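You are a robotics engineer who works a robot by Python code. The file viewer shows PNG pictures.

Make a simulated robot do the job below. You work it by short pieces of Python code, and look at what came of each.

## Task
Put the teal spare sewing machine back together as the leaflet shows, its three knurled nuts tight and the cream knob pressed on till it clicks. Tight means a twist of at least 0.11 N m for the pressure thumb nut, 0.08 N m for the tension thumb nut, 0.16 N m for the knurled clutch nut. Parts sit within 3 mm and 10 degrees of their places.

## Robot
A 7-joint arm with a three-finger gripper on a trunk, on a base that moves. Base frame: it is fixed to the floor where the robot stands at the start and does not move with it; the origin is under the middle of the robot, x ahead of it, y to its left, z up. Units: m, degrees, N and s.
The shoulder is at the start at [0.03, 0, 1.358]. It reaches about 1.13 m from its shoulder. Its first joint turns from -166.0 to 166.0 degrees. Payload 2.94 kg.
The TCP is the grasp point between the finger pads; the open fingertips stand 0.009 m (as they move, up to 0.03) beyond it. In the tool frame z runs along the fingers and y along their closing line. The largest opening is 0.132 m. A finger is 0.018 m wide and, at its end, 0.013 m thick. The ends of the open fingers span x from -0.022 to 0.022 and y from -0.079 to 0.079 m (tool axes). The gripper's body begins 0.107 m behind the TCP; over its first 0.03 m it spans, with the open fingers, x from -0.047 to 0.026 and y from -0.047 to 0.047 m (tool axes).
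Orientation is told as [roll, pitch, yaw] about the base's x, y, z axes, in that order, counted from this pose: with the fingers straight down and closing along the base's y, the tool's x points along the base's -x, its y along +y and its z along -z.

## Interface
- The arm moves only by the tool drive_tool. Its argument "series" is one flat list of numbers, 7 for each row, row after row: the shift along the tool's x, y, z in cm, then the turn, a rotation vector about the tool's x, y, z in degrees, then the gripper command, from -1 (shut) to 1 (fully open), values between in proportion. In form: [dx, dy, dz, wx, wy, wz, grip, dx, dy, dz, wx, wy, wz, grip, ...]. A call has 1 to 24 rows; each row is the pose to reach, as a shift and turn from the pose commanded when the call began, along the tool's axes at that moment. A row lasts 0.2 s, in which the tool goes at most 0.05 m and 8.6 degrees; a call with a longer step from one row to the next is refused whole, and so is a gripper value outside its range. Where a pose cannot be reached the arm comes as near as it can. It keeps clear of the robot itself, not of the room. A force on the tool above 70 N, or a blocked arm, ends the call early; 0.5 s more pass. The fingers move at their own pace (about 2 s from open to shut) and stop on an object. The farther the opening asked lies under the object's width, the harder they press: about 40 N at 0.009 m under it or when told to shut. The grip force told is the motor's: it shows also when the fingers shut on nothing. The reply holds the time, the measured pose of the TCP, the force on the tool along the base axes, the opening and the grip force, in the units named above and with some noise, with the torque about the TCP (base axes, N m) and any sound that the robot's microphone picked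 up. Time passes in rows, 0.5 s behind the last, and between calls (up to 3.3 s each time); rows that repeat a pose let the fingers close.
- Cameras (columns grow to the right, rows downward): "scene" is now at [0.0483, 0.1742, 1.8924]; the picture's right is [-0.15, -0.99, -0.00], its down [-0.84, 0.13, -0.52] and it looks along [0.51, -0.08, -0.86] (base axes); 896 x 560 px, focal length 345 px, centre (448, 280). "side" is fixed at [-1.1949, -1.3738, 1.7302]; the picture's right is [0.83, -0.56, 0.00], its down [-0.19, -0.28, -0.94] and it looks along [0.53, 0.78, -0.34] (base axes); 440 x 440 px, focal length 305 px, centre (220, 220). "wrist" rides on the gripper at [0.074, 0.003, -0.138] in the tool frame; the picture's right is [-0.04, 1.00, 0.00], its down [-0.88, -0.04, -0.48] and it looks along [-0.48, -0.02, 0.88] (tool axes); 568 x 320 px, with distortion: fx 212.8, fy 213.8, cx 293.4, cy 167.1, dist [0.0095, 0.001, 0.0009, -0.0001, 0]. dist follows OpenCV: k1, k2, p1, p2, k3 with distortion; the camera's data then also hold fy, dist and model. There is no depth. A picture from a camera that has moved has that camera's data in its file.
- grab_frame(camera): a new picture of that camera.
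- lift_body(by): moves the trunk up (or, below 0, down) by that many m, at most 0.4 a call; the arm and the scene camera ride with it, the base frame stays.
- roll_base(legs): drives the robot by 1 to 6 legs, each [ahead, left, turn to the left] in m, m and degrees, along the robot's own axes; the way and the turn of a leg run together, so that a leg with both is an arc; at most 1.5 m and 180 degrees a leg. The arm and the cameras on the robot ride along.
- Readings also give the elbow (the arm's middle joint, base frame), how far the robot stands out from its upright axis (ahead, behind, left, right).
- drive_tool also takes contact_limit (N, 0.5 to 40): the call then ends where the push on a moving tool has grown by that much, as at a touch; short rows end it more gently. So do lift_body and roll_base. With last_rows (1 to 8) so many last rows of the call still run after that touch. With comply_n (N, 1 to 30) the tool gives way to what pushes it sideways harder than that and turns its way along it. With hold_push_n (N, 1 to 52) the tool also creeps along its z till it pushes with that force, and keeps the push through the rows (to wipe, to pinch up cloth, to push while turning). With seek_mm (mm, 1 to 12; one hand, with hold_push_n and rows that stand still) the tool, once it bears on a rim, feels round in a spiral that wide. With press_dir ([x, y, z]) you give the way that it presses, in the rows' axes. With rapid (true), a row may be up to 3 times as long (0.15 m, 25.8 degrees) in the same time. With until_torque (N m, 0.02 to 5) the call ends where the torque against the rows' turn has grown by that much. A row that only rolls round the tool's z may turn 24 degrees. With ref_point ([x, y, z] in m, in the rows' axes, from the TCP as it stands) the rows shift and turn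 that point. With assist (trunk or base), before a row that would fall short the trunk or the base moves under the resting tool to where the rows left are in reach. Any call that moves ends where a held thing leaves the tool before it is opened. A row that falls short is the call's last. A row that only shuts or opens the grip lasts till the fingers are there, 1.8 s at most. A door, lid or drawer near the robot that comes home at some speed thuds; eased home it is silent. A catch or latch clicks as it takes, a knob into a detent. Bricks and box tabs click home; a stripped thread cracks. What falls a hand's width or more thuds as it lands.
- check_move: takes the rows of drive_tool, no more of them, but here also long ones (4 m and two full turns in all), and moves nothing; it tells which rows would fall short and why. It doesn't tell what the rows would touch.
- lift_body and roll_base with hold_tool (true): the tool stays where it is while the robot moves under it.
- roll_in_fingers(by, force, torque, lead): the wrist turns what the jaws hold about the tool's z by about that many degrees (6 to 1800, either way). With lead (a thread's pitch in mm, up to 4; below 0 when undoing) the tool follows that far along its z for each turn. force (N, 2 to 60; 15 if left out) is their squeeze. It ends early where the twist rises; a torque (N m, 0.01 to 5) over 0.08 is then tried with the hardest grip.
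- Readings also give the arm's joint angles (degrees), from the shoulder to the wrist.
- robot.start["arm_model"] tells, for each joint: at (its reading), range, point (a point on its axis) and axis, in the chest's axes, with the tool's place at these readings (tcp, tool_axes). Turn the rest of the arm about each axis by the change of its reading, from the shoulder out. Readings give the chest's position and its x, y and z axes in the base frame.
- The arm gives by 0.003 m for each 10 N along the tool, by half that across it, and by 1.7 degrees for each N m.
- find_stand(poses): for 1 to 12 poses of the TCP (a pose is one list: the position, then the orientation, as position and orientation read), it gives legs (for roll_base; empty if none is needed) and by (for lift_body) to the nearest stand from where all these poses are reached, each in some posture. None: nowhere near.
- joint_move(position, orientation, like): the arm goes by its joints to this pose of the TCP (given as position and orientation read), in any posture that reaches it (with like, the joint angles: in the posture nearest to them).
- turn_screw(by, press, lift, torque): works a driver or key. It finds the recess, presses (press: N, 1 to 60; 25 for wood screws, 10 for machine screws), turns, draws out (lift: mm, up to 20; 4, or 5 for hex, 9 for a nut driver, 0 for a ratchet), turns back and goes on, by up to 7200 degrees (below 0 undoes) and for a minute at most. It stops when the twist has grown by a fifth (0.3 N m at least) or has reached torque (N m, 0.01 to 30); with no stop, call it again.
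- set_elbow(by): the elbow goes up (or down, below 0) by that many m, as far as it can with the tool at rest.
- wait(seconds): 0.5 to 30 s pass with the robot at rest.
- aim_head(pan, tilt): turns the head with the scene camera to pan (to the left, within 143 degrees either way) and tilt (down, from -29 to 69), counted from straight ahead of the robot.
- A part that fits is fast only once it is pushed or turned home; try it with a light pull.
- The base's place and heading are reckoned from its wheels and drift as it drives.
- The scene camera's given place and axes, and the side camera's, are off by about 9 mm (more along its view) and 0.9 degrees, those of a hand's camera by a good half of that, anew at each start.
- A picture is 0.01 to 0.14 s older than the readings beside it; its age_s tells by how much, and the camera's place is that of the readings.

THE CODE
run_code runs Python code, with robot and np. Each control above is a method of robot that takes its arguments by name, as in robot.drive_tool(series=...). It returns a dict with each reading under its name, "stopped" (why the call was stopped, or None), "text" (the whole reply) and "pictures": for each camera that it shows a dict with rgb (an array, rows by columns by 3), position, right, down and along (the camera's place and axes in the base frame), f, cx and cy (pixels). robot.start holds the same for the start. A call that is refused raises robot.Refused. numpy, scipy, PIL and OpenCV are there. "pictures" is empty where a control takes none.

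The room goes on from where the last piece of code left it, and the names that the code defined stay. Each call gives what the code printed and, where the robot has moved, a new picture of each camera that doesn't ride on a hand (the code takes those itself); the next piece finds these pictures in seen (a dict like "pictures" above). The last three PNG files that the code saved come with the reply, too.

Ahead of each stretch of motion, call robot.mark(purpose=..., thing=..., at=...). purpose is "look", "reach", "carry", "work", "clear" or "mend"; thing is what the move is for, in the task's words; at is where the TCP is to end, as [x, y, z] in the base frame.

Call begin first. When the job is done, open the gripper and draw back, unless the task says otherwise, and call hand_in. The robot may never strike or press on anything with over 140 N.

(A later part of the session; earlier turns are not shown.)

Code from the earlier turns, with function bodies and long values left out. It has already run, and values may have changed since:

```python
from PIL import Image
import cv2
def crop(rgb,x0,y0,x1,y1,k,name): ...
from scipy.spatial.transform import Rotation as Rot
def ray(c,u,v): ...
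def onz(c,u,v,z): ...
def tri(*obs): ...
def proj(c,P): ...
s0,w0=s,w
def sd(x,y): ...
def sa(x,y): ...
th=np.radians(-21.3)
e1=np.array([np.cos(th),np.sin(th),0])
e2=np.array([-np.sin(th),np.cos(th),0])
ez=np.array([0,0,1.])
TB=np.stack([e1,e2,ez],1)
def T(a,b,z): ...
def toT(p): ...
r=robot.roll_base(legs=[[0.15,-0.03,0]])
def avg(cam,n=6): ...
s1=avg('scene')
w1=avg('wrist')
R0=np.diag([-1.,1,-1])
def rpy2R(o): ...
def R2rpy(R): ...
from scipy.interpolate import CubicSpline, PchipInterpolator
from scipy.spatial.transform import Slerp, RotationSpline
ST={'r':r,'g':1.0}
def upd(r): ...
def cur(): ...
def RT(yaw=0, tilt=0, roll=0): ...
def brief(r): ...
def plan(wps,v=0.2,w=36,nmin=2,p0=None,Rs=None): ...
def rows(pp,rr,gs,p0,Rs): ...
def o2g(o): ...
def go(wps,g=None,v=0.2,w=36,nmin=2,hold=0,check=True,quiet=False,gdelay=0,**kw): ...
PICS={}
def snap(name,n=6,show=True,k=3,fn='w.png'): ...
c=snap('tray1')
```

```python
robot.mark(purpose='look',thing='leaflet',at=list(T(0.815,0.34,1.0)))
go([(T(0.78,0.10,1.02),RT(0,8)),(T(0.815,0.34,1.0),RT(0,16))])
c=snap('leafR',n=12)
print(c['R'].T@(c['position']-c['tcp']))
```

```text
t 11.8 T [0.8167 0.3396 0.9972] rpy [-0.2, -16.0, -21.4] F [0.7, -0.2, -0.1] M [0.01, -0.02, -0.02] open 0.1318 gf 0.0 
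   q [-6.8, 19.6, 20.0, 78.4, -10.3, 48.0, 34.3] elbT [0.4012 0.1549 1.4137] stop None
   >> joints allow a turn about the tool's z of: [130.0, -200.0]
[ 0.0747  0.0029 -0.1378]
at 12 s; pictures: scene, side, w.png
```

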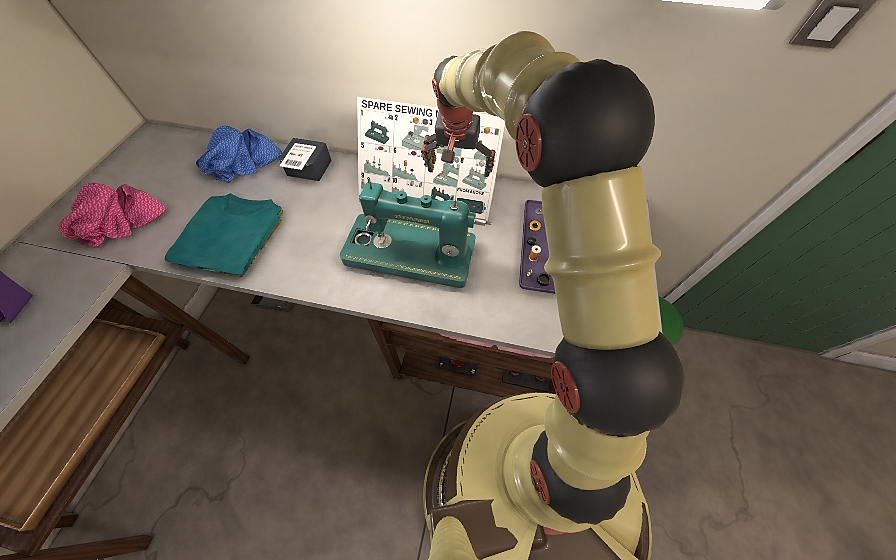

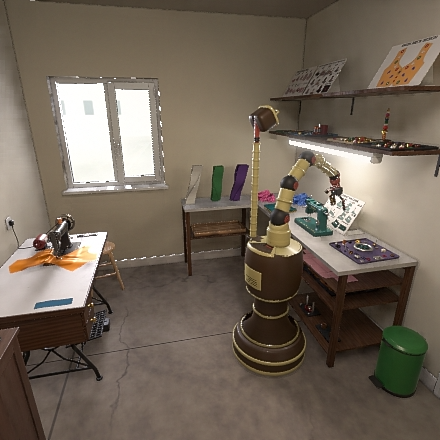

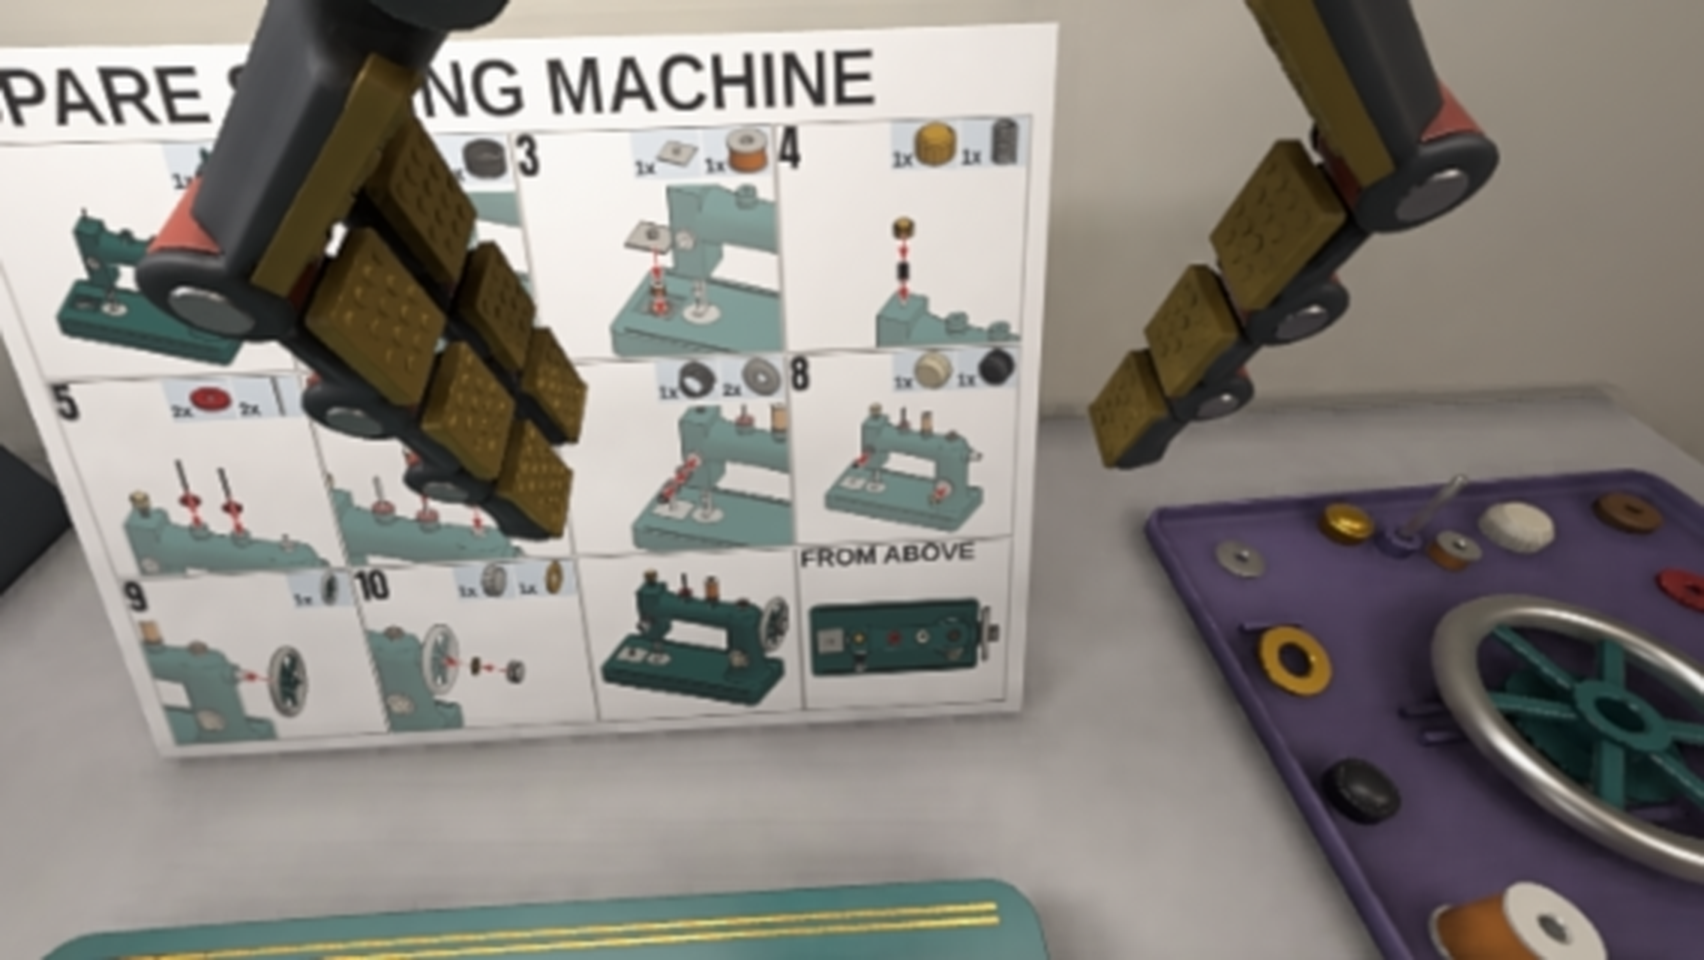

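```python
def zoom(c,x0,y0,x1,y1,k,fn,sharp=True,gam=1.0):
    # coordinates in the 3x, 180-degree-turned picture
    im=c['rgb'][::-1,::-1].astype(np.float32)
    x0,y0,x1,y1=[int(round(a/3)) for a in (x0,y0,x1,y1)]
    if sharp: im=np.clip(im+0.9*(im-cv2.GaussianBlur(im,(0,0),1.0)),0,255)
    im=255*(im/255)**gam
    o=cv2.resize(im[y0:y1,x0:x1],None,fx=k,fy=k,interpolation=cv2.INTER_CUBIC)
    Image.fromarray(np.clip(o,0,255).astype(np.uint8)).save(fn)
zoom(c,570,105,1050,360,10,'a.png'); zoom(c,570,345,1050,720,9,'b.png'); zoom(c,30,360,630,750,8,'c.png')
```

```text
at 12 s; pictures: a.png, b.png, c.png
```

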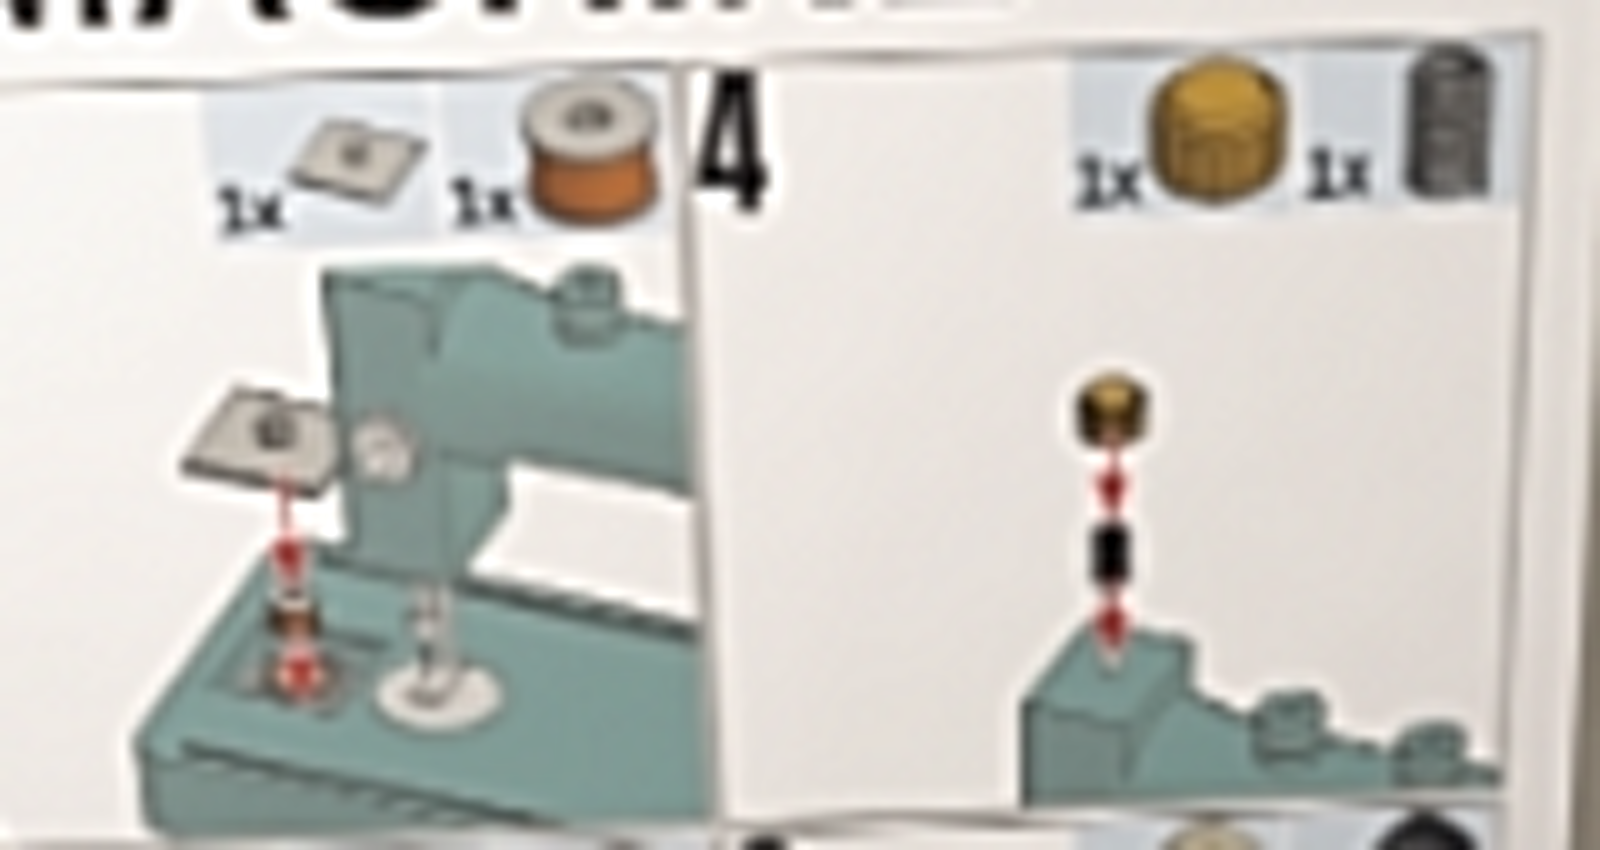

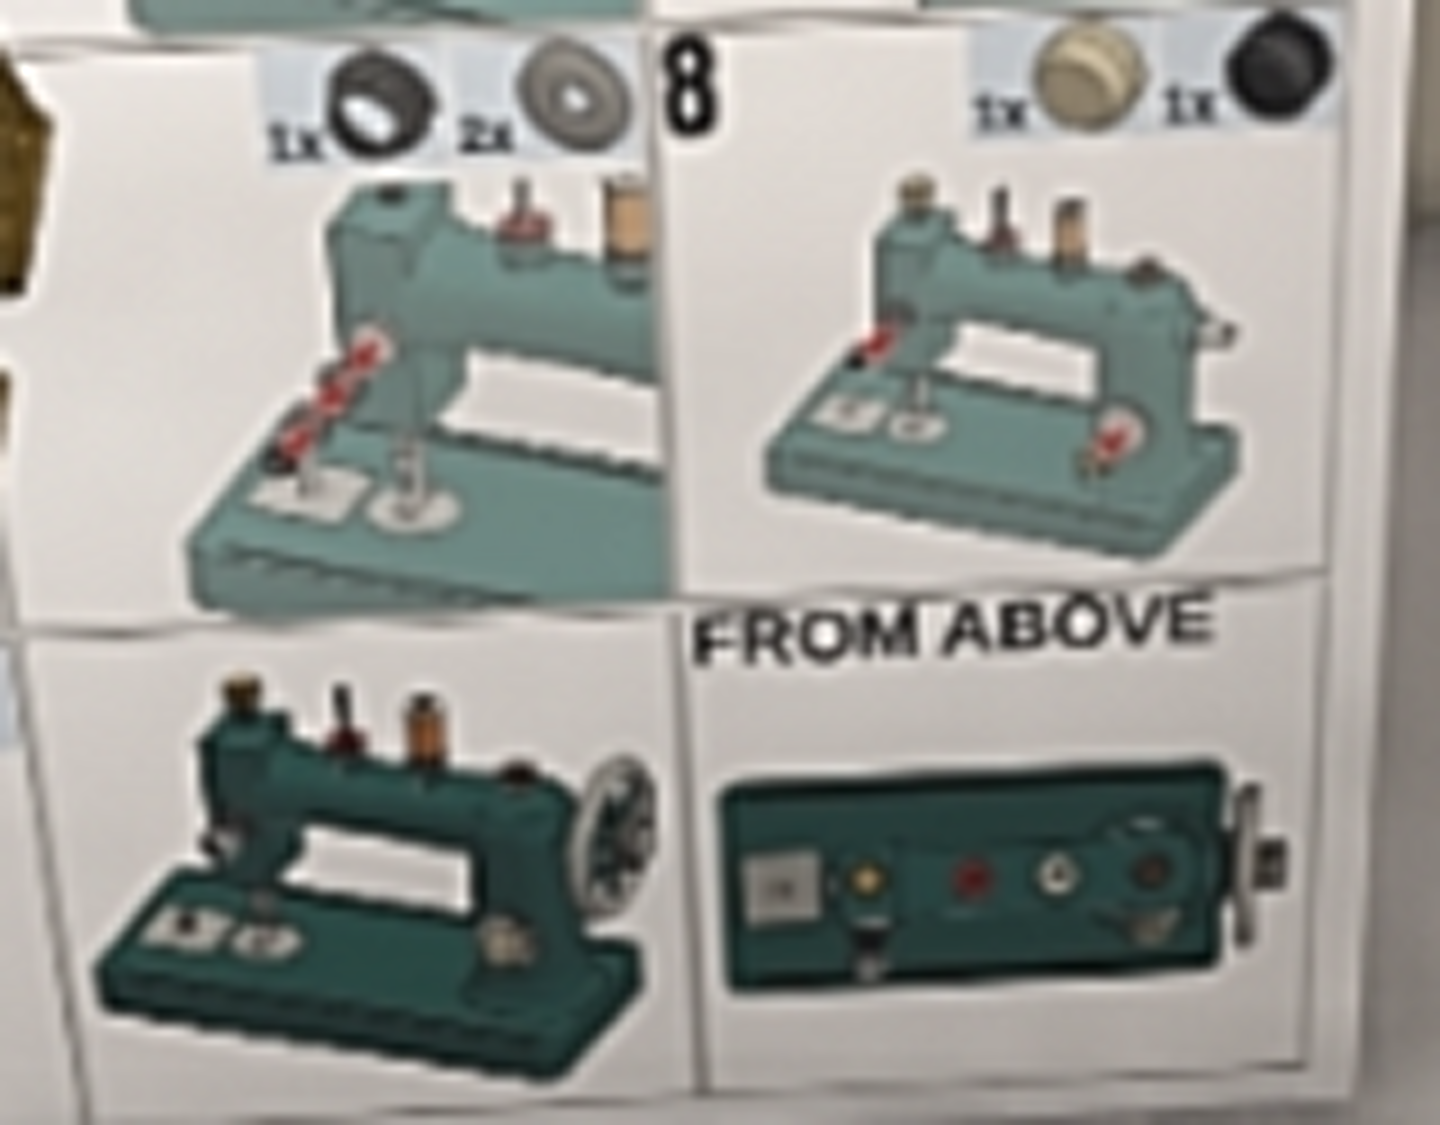

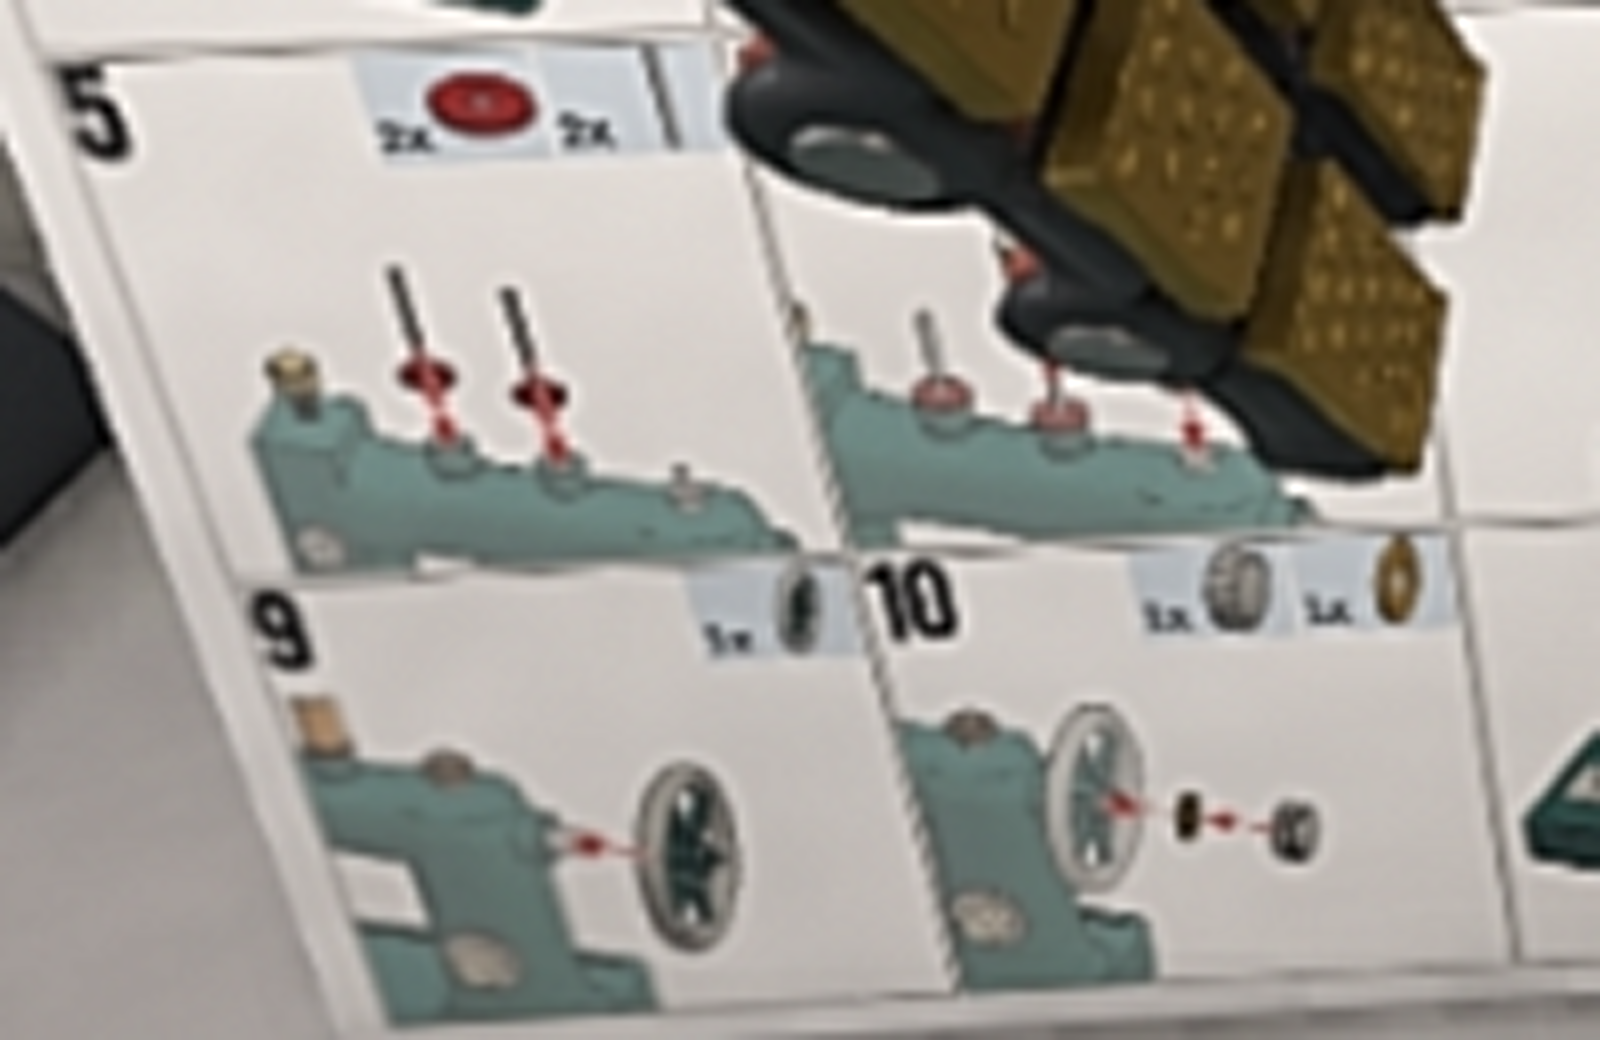

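```python
robot.mark(purpose='look',thing='leaflet',at=list(T(0.835,0.46,1.01)))
go([(T(0.835,0.46,1.01),RT(0,16))])
c=snap('leafL',n=12)
zoom(c,570,105,1100,620,7,'a.png')
```

```text
t 14.0 T [0.8355 0.4579 1.012 ] rpy [-0.2, -16.0, -21.5] F [0.8, 0.8, -0.6] M [0.01, -0.01, 0.02] open 0.1318 gf 0.0 
   q [-14.6, 32.1, 14.3, 63.0, -11.2, 57.8, 41.0] elbT [0.4299 0.2173 1.3721] stop None
   >> joints allow a turn about the tool's z of: [130.0, -210.0]
at 14 s; pictures: scene, side, w.png, a.png
```

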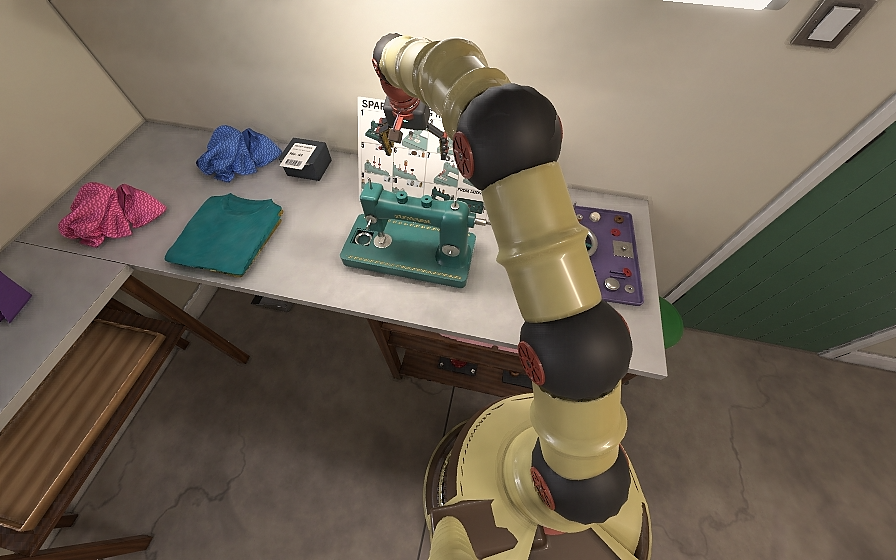

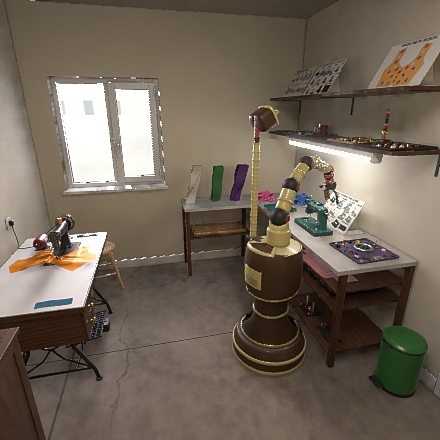

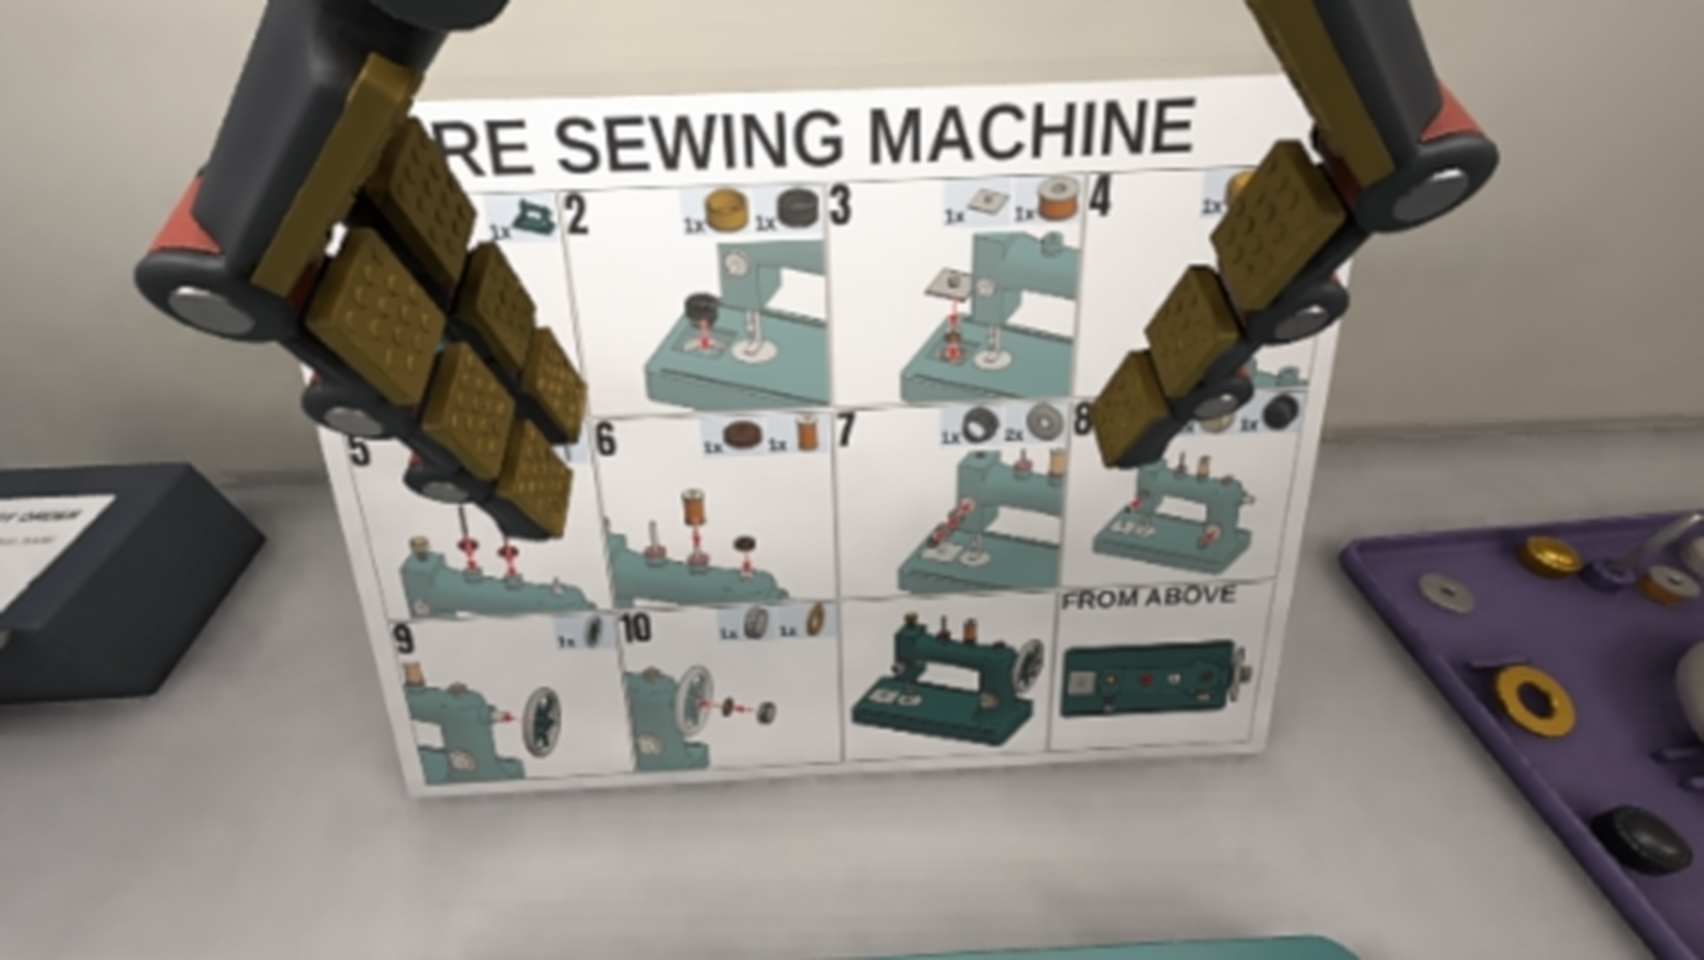

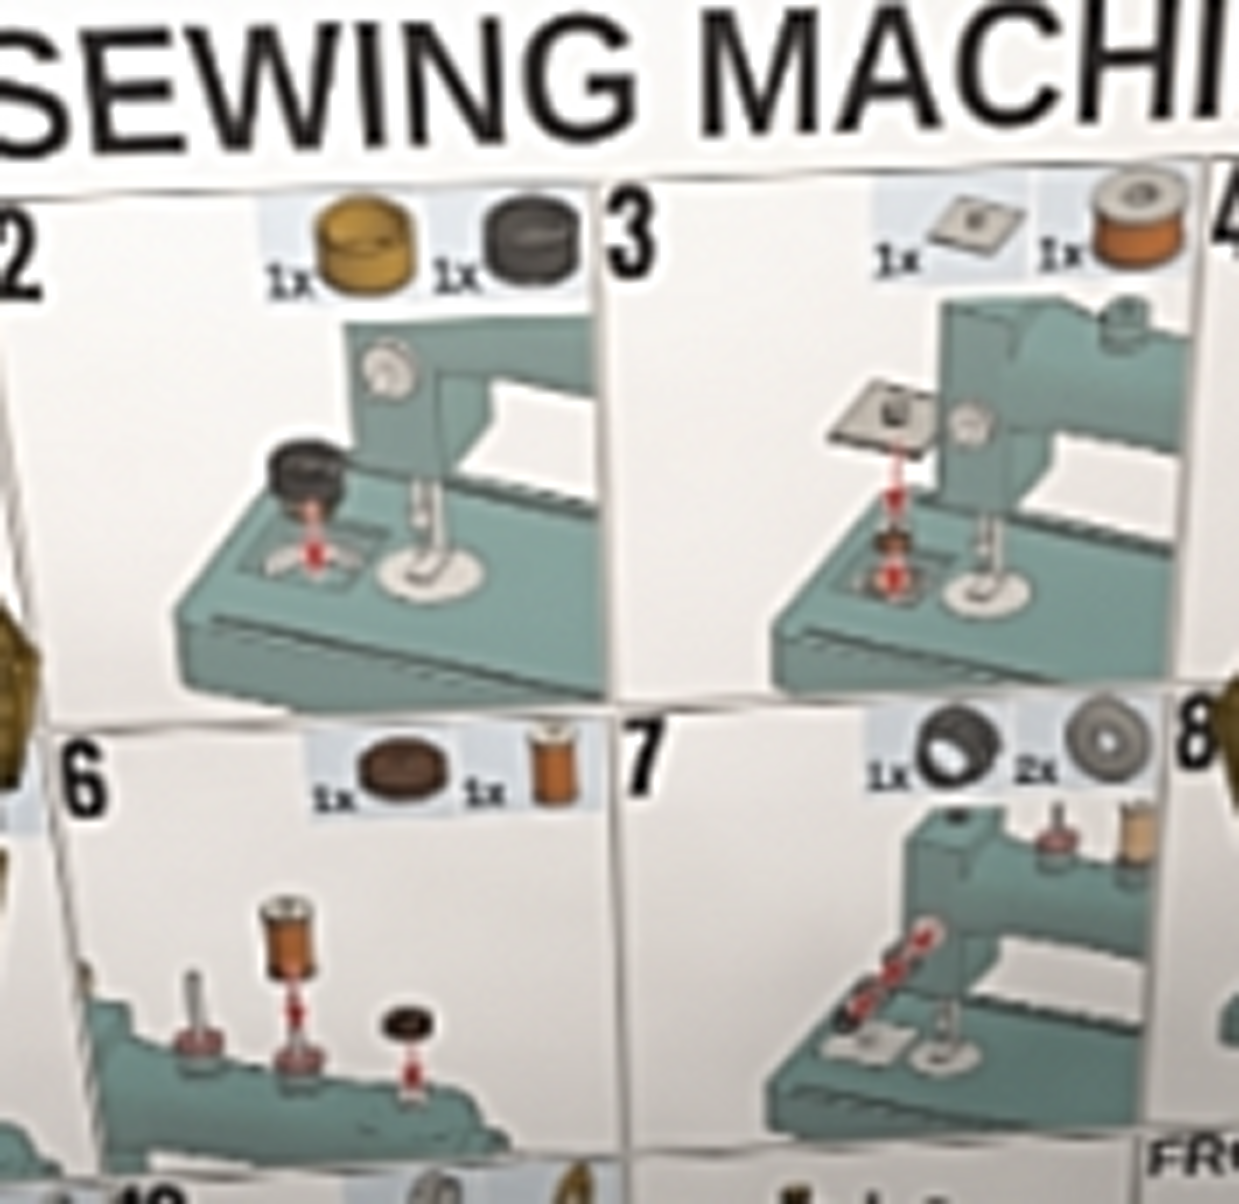

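```python
ps=[robot.grab_frame(camera='wrist') for i in range(6)]
print(ps[0]['text'],ps[0]['taken'])
for p in ps:
    q=p['pictures']['wrist']; print(q['position'],q['right'],q['down'],q['along'])
for k,c in PICS.items():
    print(k,c['R'].T@(c['position']-c['tcp']),c['R'].T@c['right'],c['R'].T@c['down'],c['R'].T@c['along'])
print(np.std([p['pictures']['wrist']['rgb'].astype(float) for p in ps],0).mean())
print(ST['r']['text'])
```

```text
taken 
[0.8458 0.1672 1.1226] [0.4048 0.9144 0.0099] [ 0.6501 -0.2954  0.7002] [ 0.6431 -0.2769 -0.7139]
[0.8458 0.1672 1.1226] [0.4048 0.9144 0.0099] [ 0.6501 -0.2954  0.7002] [ 0.6431 -0.2769 -0.7139]
[0.8458 0.1672 1.1226] [0.4048 0.9144 0.0099] [ 0.6501 -0.2954  0.7002] [ 0.6431 -0.2769 -0.7139]
[0.8458 0.1672 1.1226] [0.4048 0.9144 0.0099] [ 0.6501 -0.2954  0.7002] [ 0.6431 -0.2769 -0.7139]
[0.8458 0.1672 1.1226] [0.4048 0.9144 0.0099] [ 0.6501 -0.2954  0.7002] [ 0.6431 -0.2769 -0.7139]
[0.8458 0.1672 1.1226] [0.4048 0.9144 0.0099] [ 0.6501 -0.2954  0.7002] [ 0.6431 -0.2769 -0.7139]
w0 [ 0.0754  0.0051 -0.136 ] [-0.0431  0.9991  0.0006] [-0.8788 -0.0377 -0.4758] [-0.4753 -0.0209  0.8796]
w1 [ 0.0743  0.0043 -0.1374] [-0.0445  0.9991 -0.0004] [-0.8788 -0.0393 -0.4756] [-0.4751 -0.0208  0.8797]
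tray1 [ 0.0739  0.0055 -0.1368] [-0.044   0.999   0.0021] [-0.8776 -0.0376 -0.4779] [-0.4774 -0.0228  0.8783]
leafR [ 0.0747  0.0029 -0.1378] [-0.045   0.999  -0.0011] [-0.8783 -0.0401 -0.4764] [-0.4761 -0.0205  0.8793]
leafL [ 0.0736  0.0043 -0.1362] [-0.0426  0.9991 -0.0016] [-0.8785 -0.0382 -0.4764] [-0.4759 -0.0189  0.8792]
6.894397300107548
time: 14.0
position: [0.9448, 0.1231, 1.012]
orientation: [-0.2, -16.0, -21.5]
contact_force: [0.8, 0.8, -0.6]
ft_torque: [0.01, -0.01, 0.02]
opening: 0.1318
grasp_force: 0.0
joint angles: [-14.6, 32.1, 14.3, 63.0, -11.2, 57.8, 41.0]
elbow: [0.4795, 0.0463, 1.3721]
joints allow a turn about the tool's z of: [130.0, -210.0]
trunk travel left (down, up): [-0.123, 0.417]
robot x, y, heading: [0.1501, -0.0316, -0.1]
stands out: [0.846, 0.282, 0.277, 0.27]
chest position: [0.1559, -0.0287, 1.059]
chest axes: [[1.0, 0.0006, -0.0059], [-0.0006, 1.0, -0.0022], [0.0059, 0.0022, 1.0]]
head pan, tilt: [-8.9, 58.6]
at 14 s; pictures: none, as the robot has not moved
```

```python
from PIL import ImageDraw
def grid(c,x0,y0,x1,y1,k,fn,marks=None,step=10,gam=1.0,sharp=0.7,ret=False,lines=None):
    # upright (180-degree-turned) native pixel coordinates; pixel centre = integer
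    im=c['rgb'][::-1,::-1].astype(np.float32) if 'dist' in c else c['rgb'].astype(np.float32)
    x0,y0,x1,y1=int(max(x0,0)),int(max(y0,0)),int(min(x1,im.shape[1])),int(min(y1,im.shape[0]))
    if sharp: im=np.clip(im+sharp*(im-cv2.GaussianBlur(im,(0,0),1.0)),0,255)
    im=255*(im/255)**gam
    o=Image.fromarray(np.clip(cv2.resize(im[y0:y1,x0:x1],None,fx=k,fy=k,interpolation=cv2.INTER_CUBIC),0,255).astype(np.uint8))
    d=ImageDraw.Draw(o)
    X=lambda u:(u-x0+.5)*k; Y=lambda v:(v-y0+.5)*k
    for u in range((x0//step+1)*step,x1,step): d.line([X(u),0,X(u),7],fill=(0,255,255)); d.text((X(u)-8,8),str(u),fill=(0,255,255))
    for v in range((y0//step+1)*step,y1,step): d.line([0,Y(v),7,Y(v)],fill=(0,255,255)); d.text((9,Y(v)-5),str(v),fill=(0,255,255))
    if marks is not None:
        for u,v in marks: d.ellipse([X(u)-1.5,Y(v)-1.5,X(u)+1.5,Y(v)+1.5],fill=(0,255,0))
    if lines is not None:
        for L in lines: d.line([(X(u),Y(v)) for u,v in L],fill=(0,255,0))
    if ret: return o
    o.save(fn)
c=PICS['leafL']
grid(c,90,60,210,190,9,'a.png',gam=0.7); grid(c,350,40,470,170,9,'b.png',gam=0.7)
```

```text
at 14 s; pictures: a.png, b.png
```

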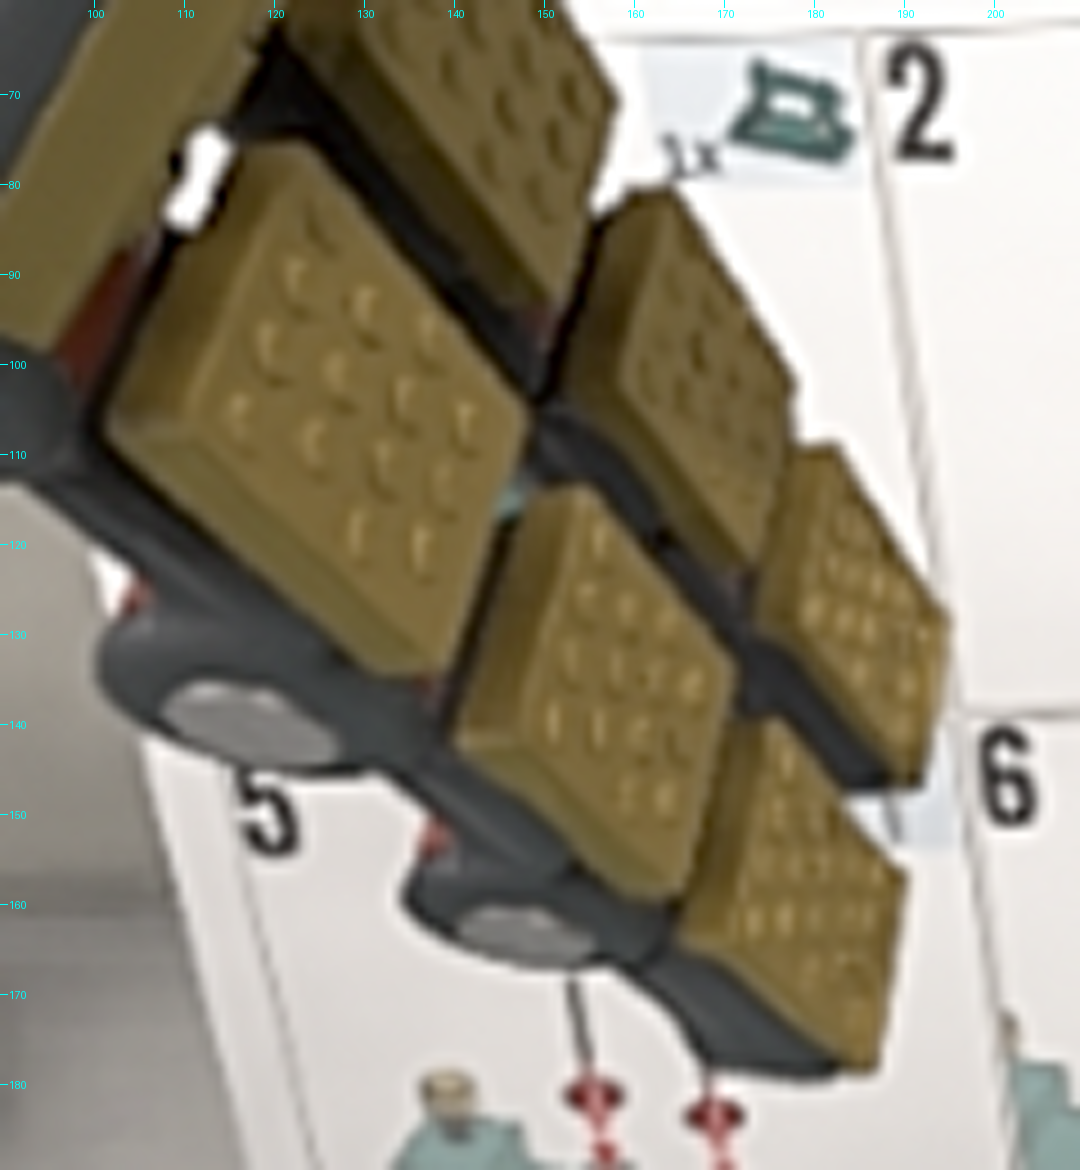

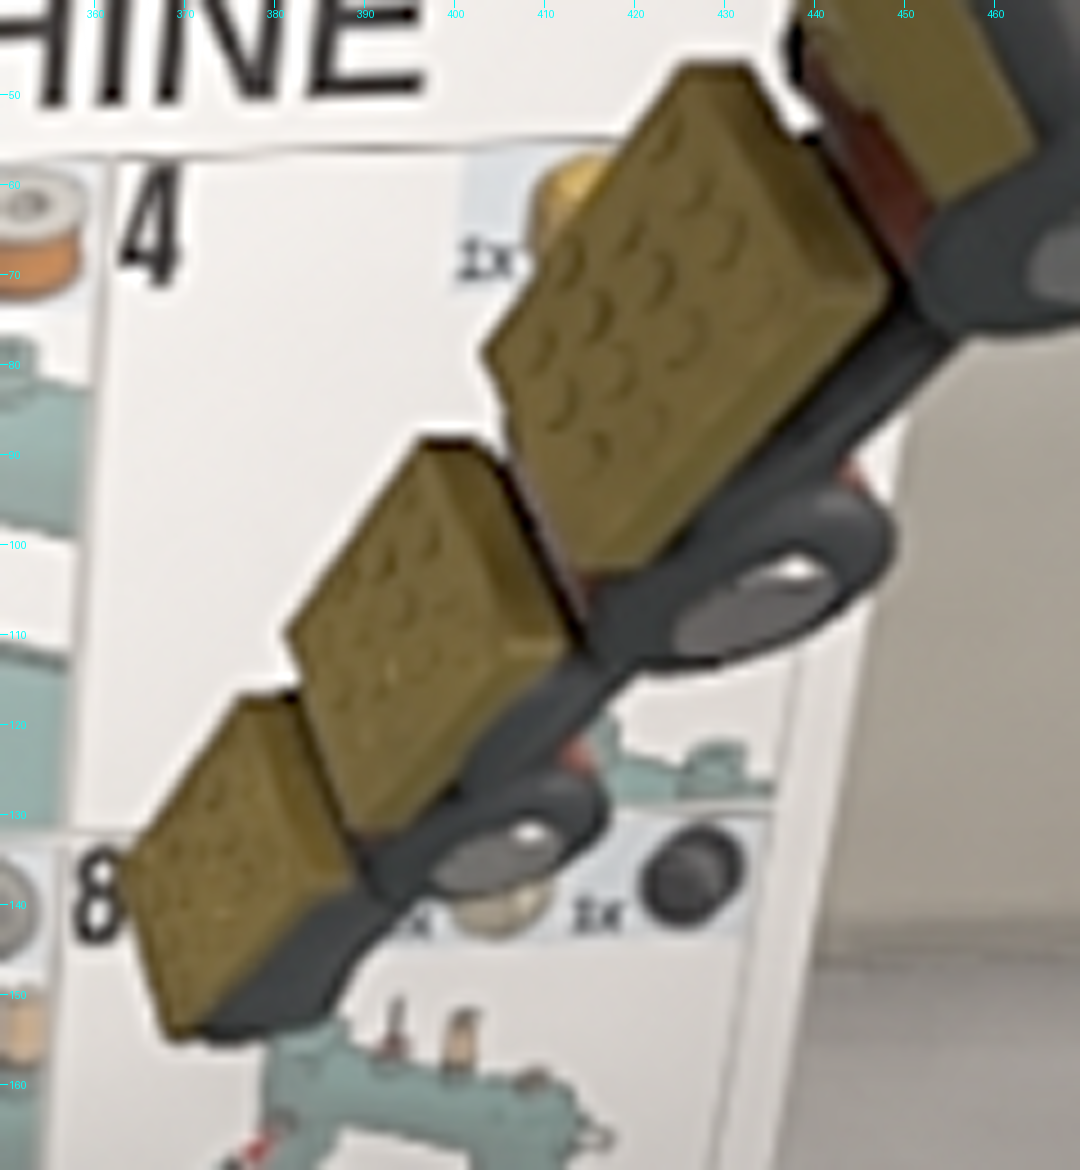

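```python
grid(PICS['w1'],125,0,300,140,7,'a.png'); grid(PICS['tray1'],120,50,460,320,5,'b.png'); 
a=grid(PICS['leafR'],375,140,568,320,5,None,ret=True); b=grid(PICS['leafL'],435,150,568,320,5,None,ret=True)
o=Image.new('RGB',(a.width+b.width,a.height)); o.paste(a,(0,0)); o.paste(b,(a.width,0)); o.save('c.png')
```

```text
at 14 s; pictures: a.png, b.png, c.png
```

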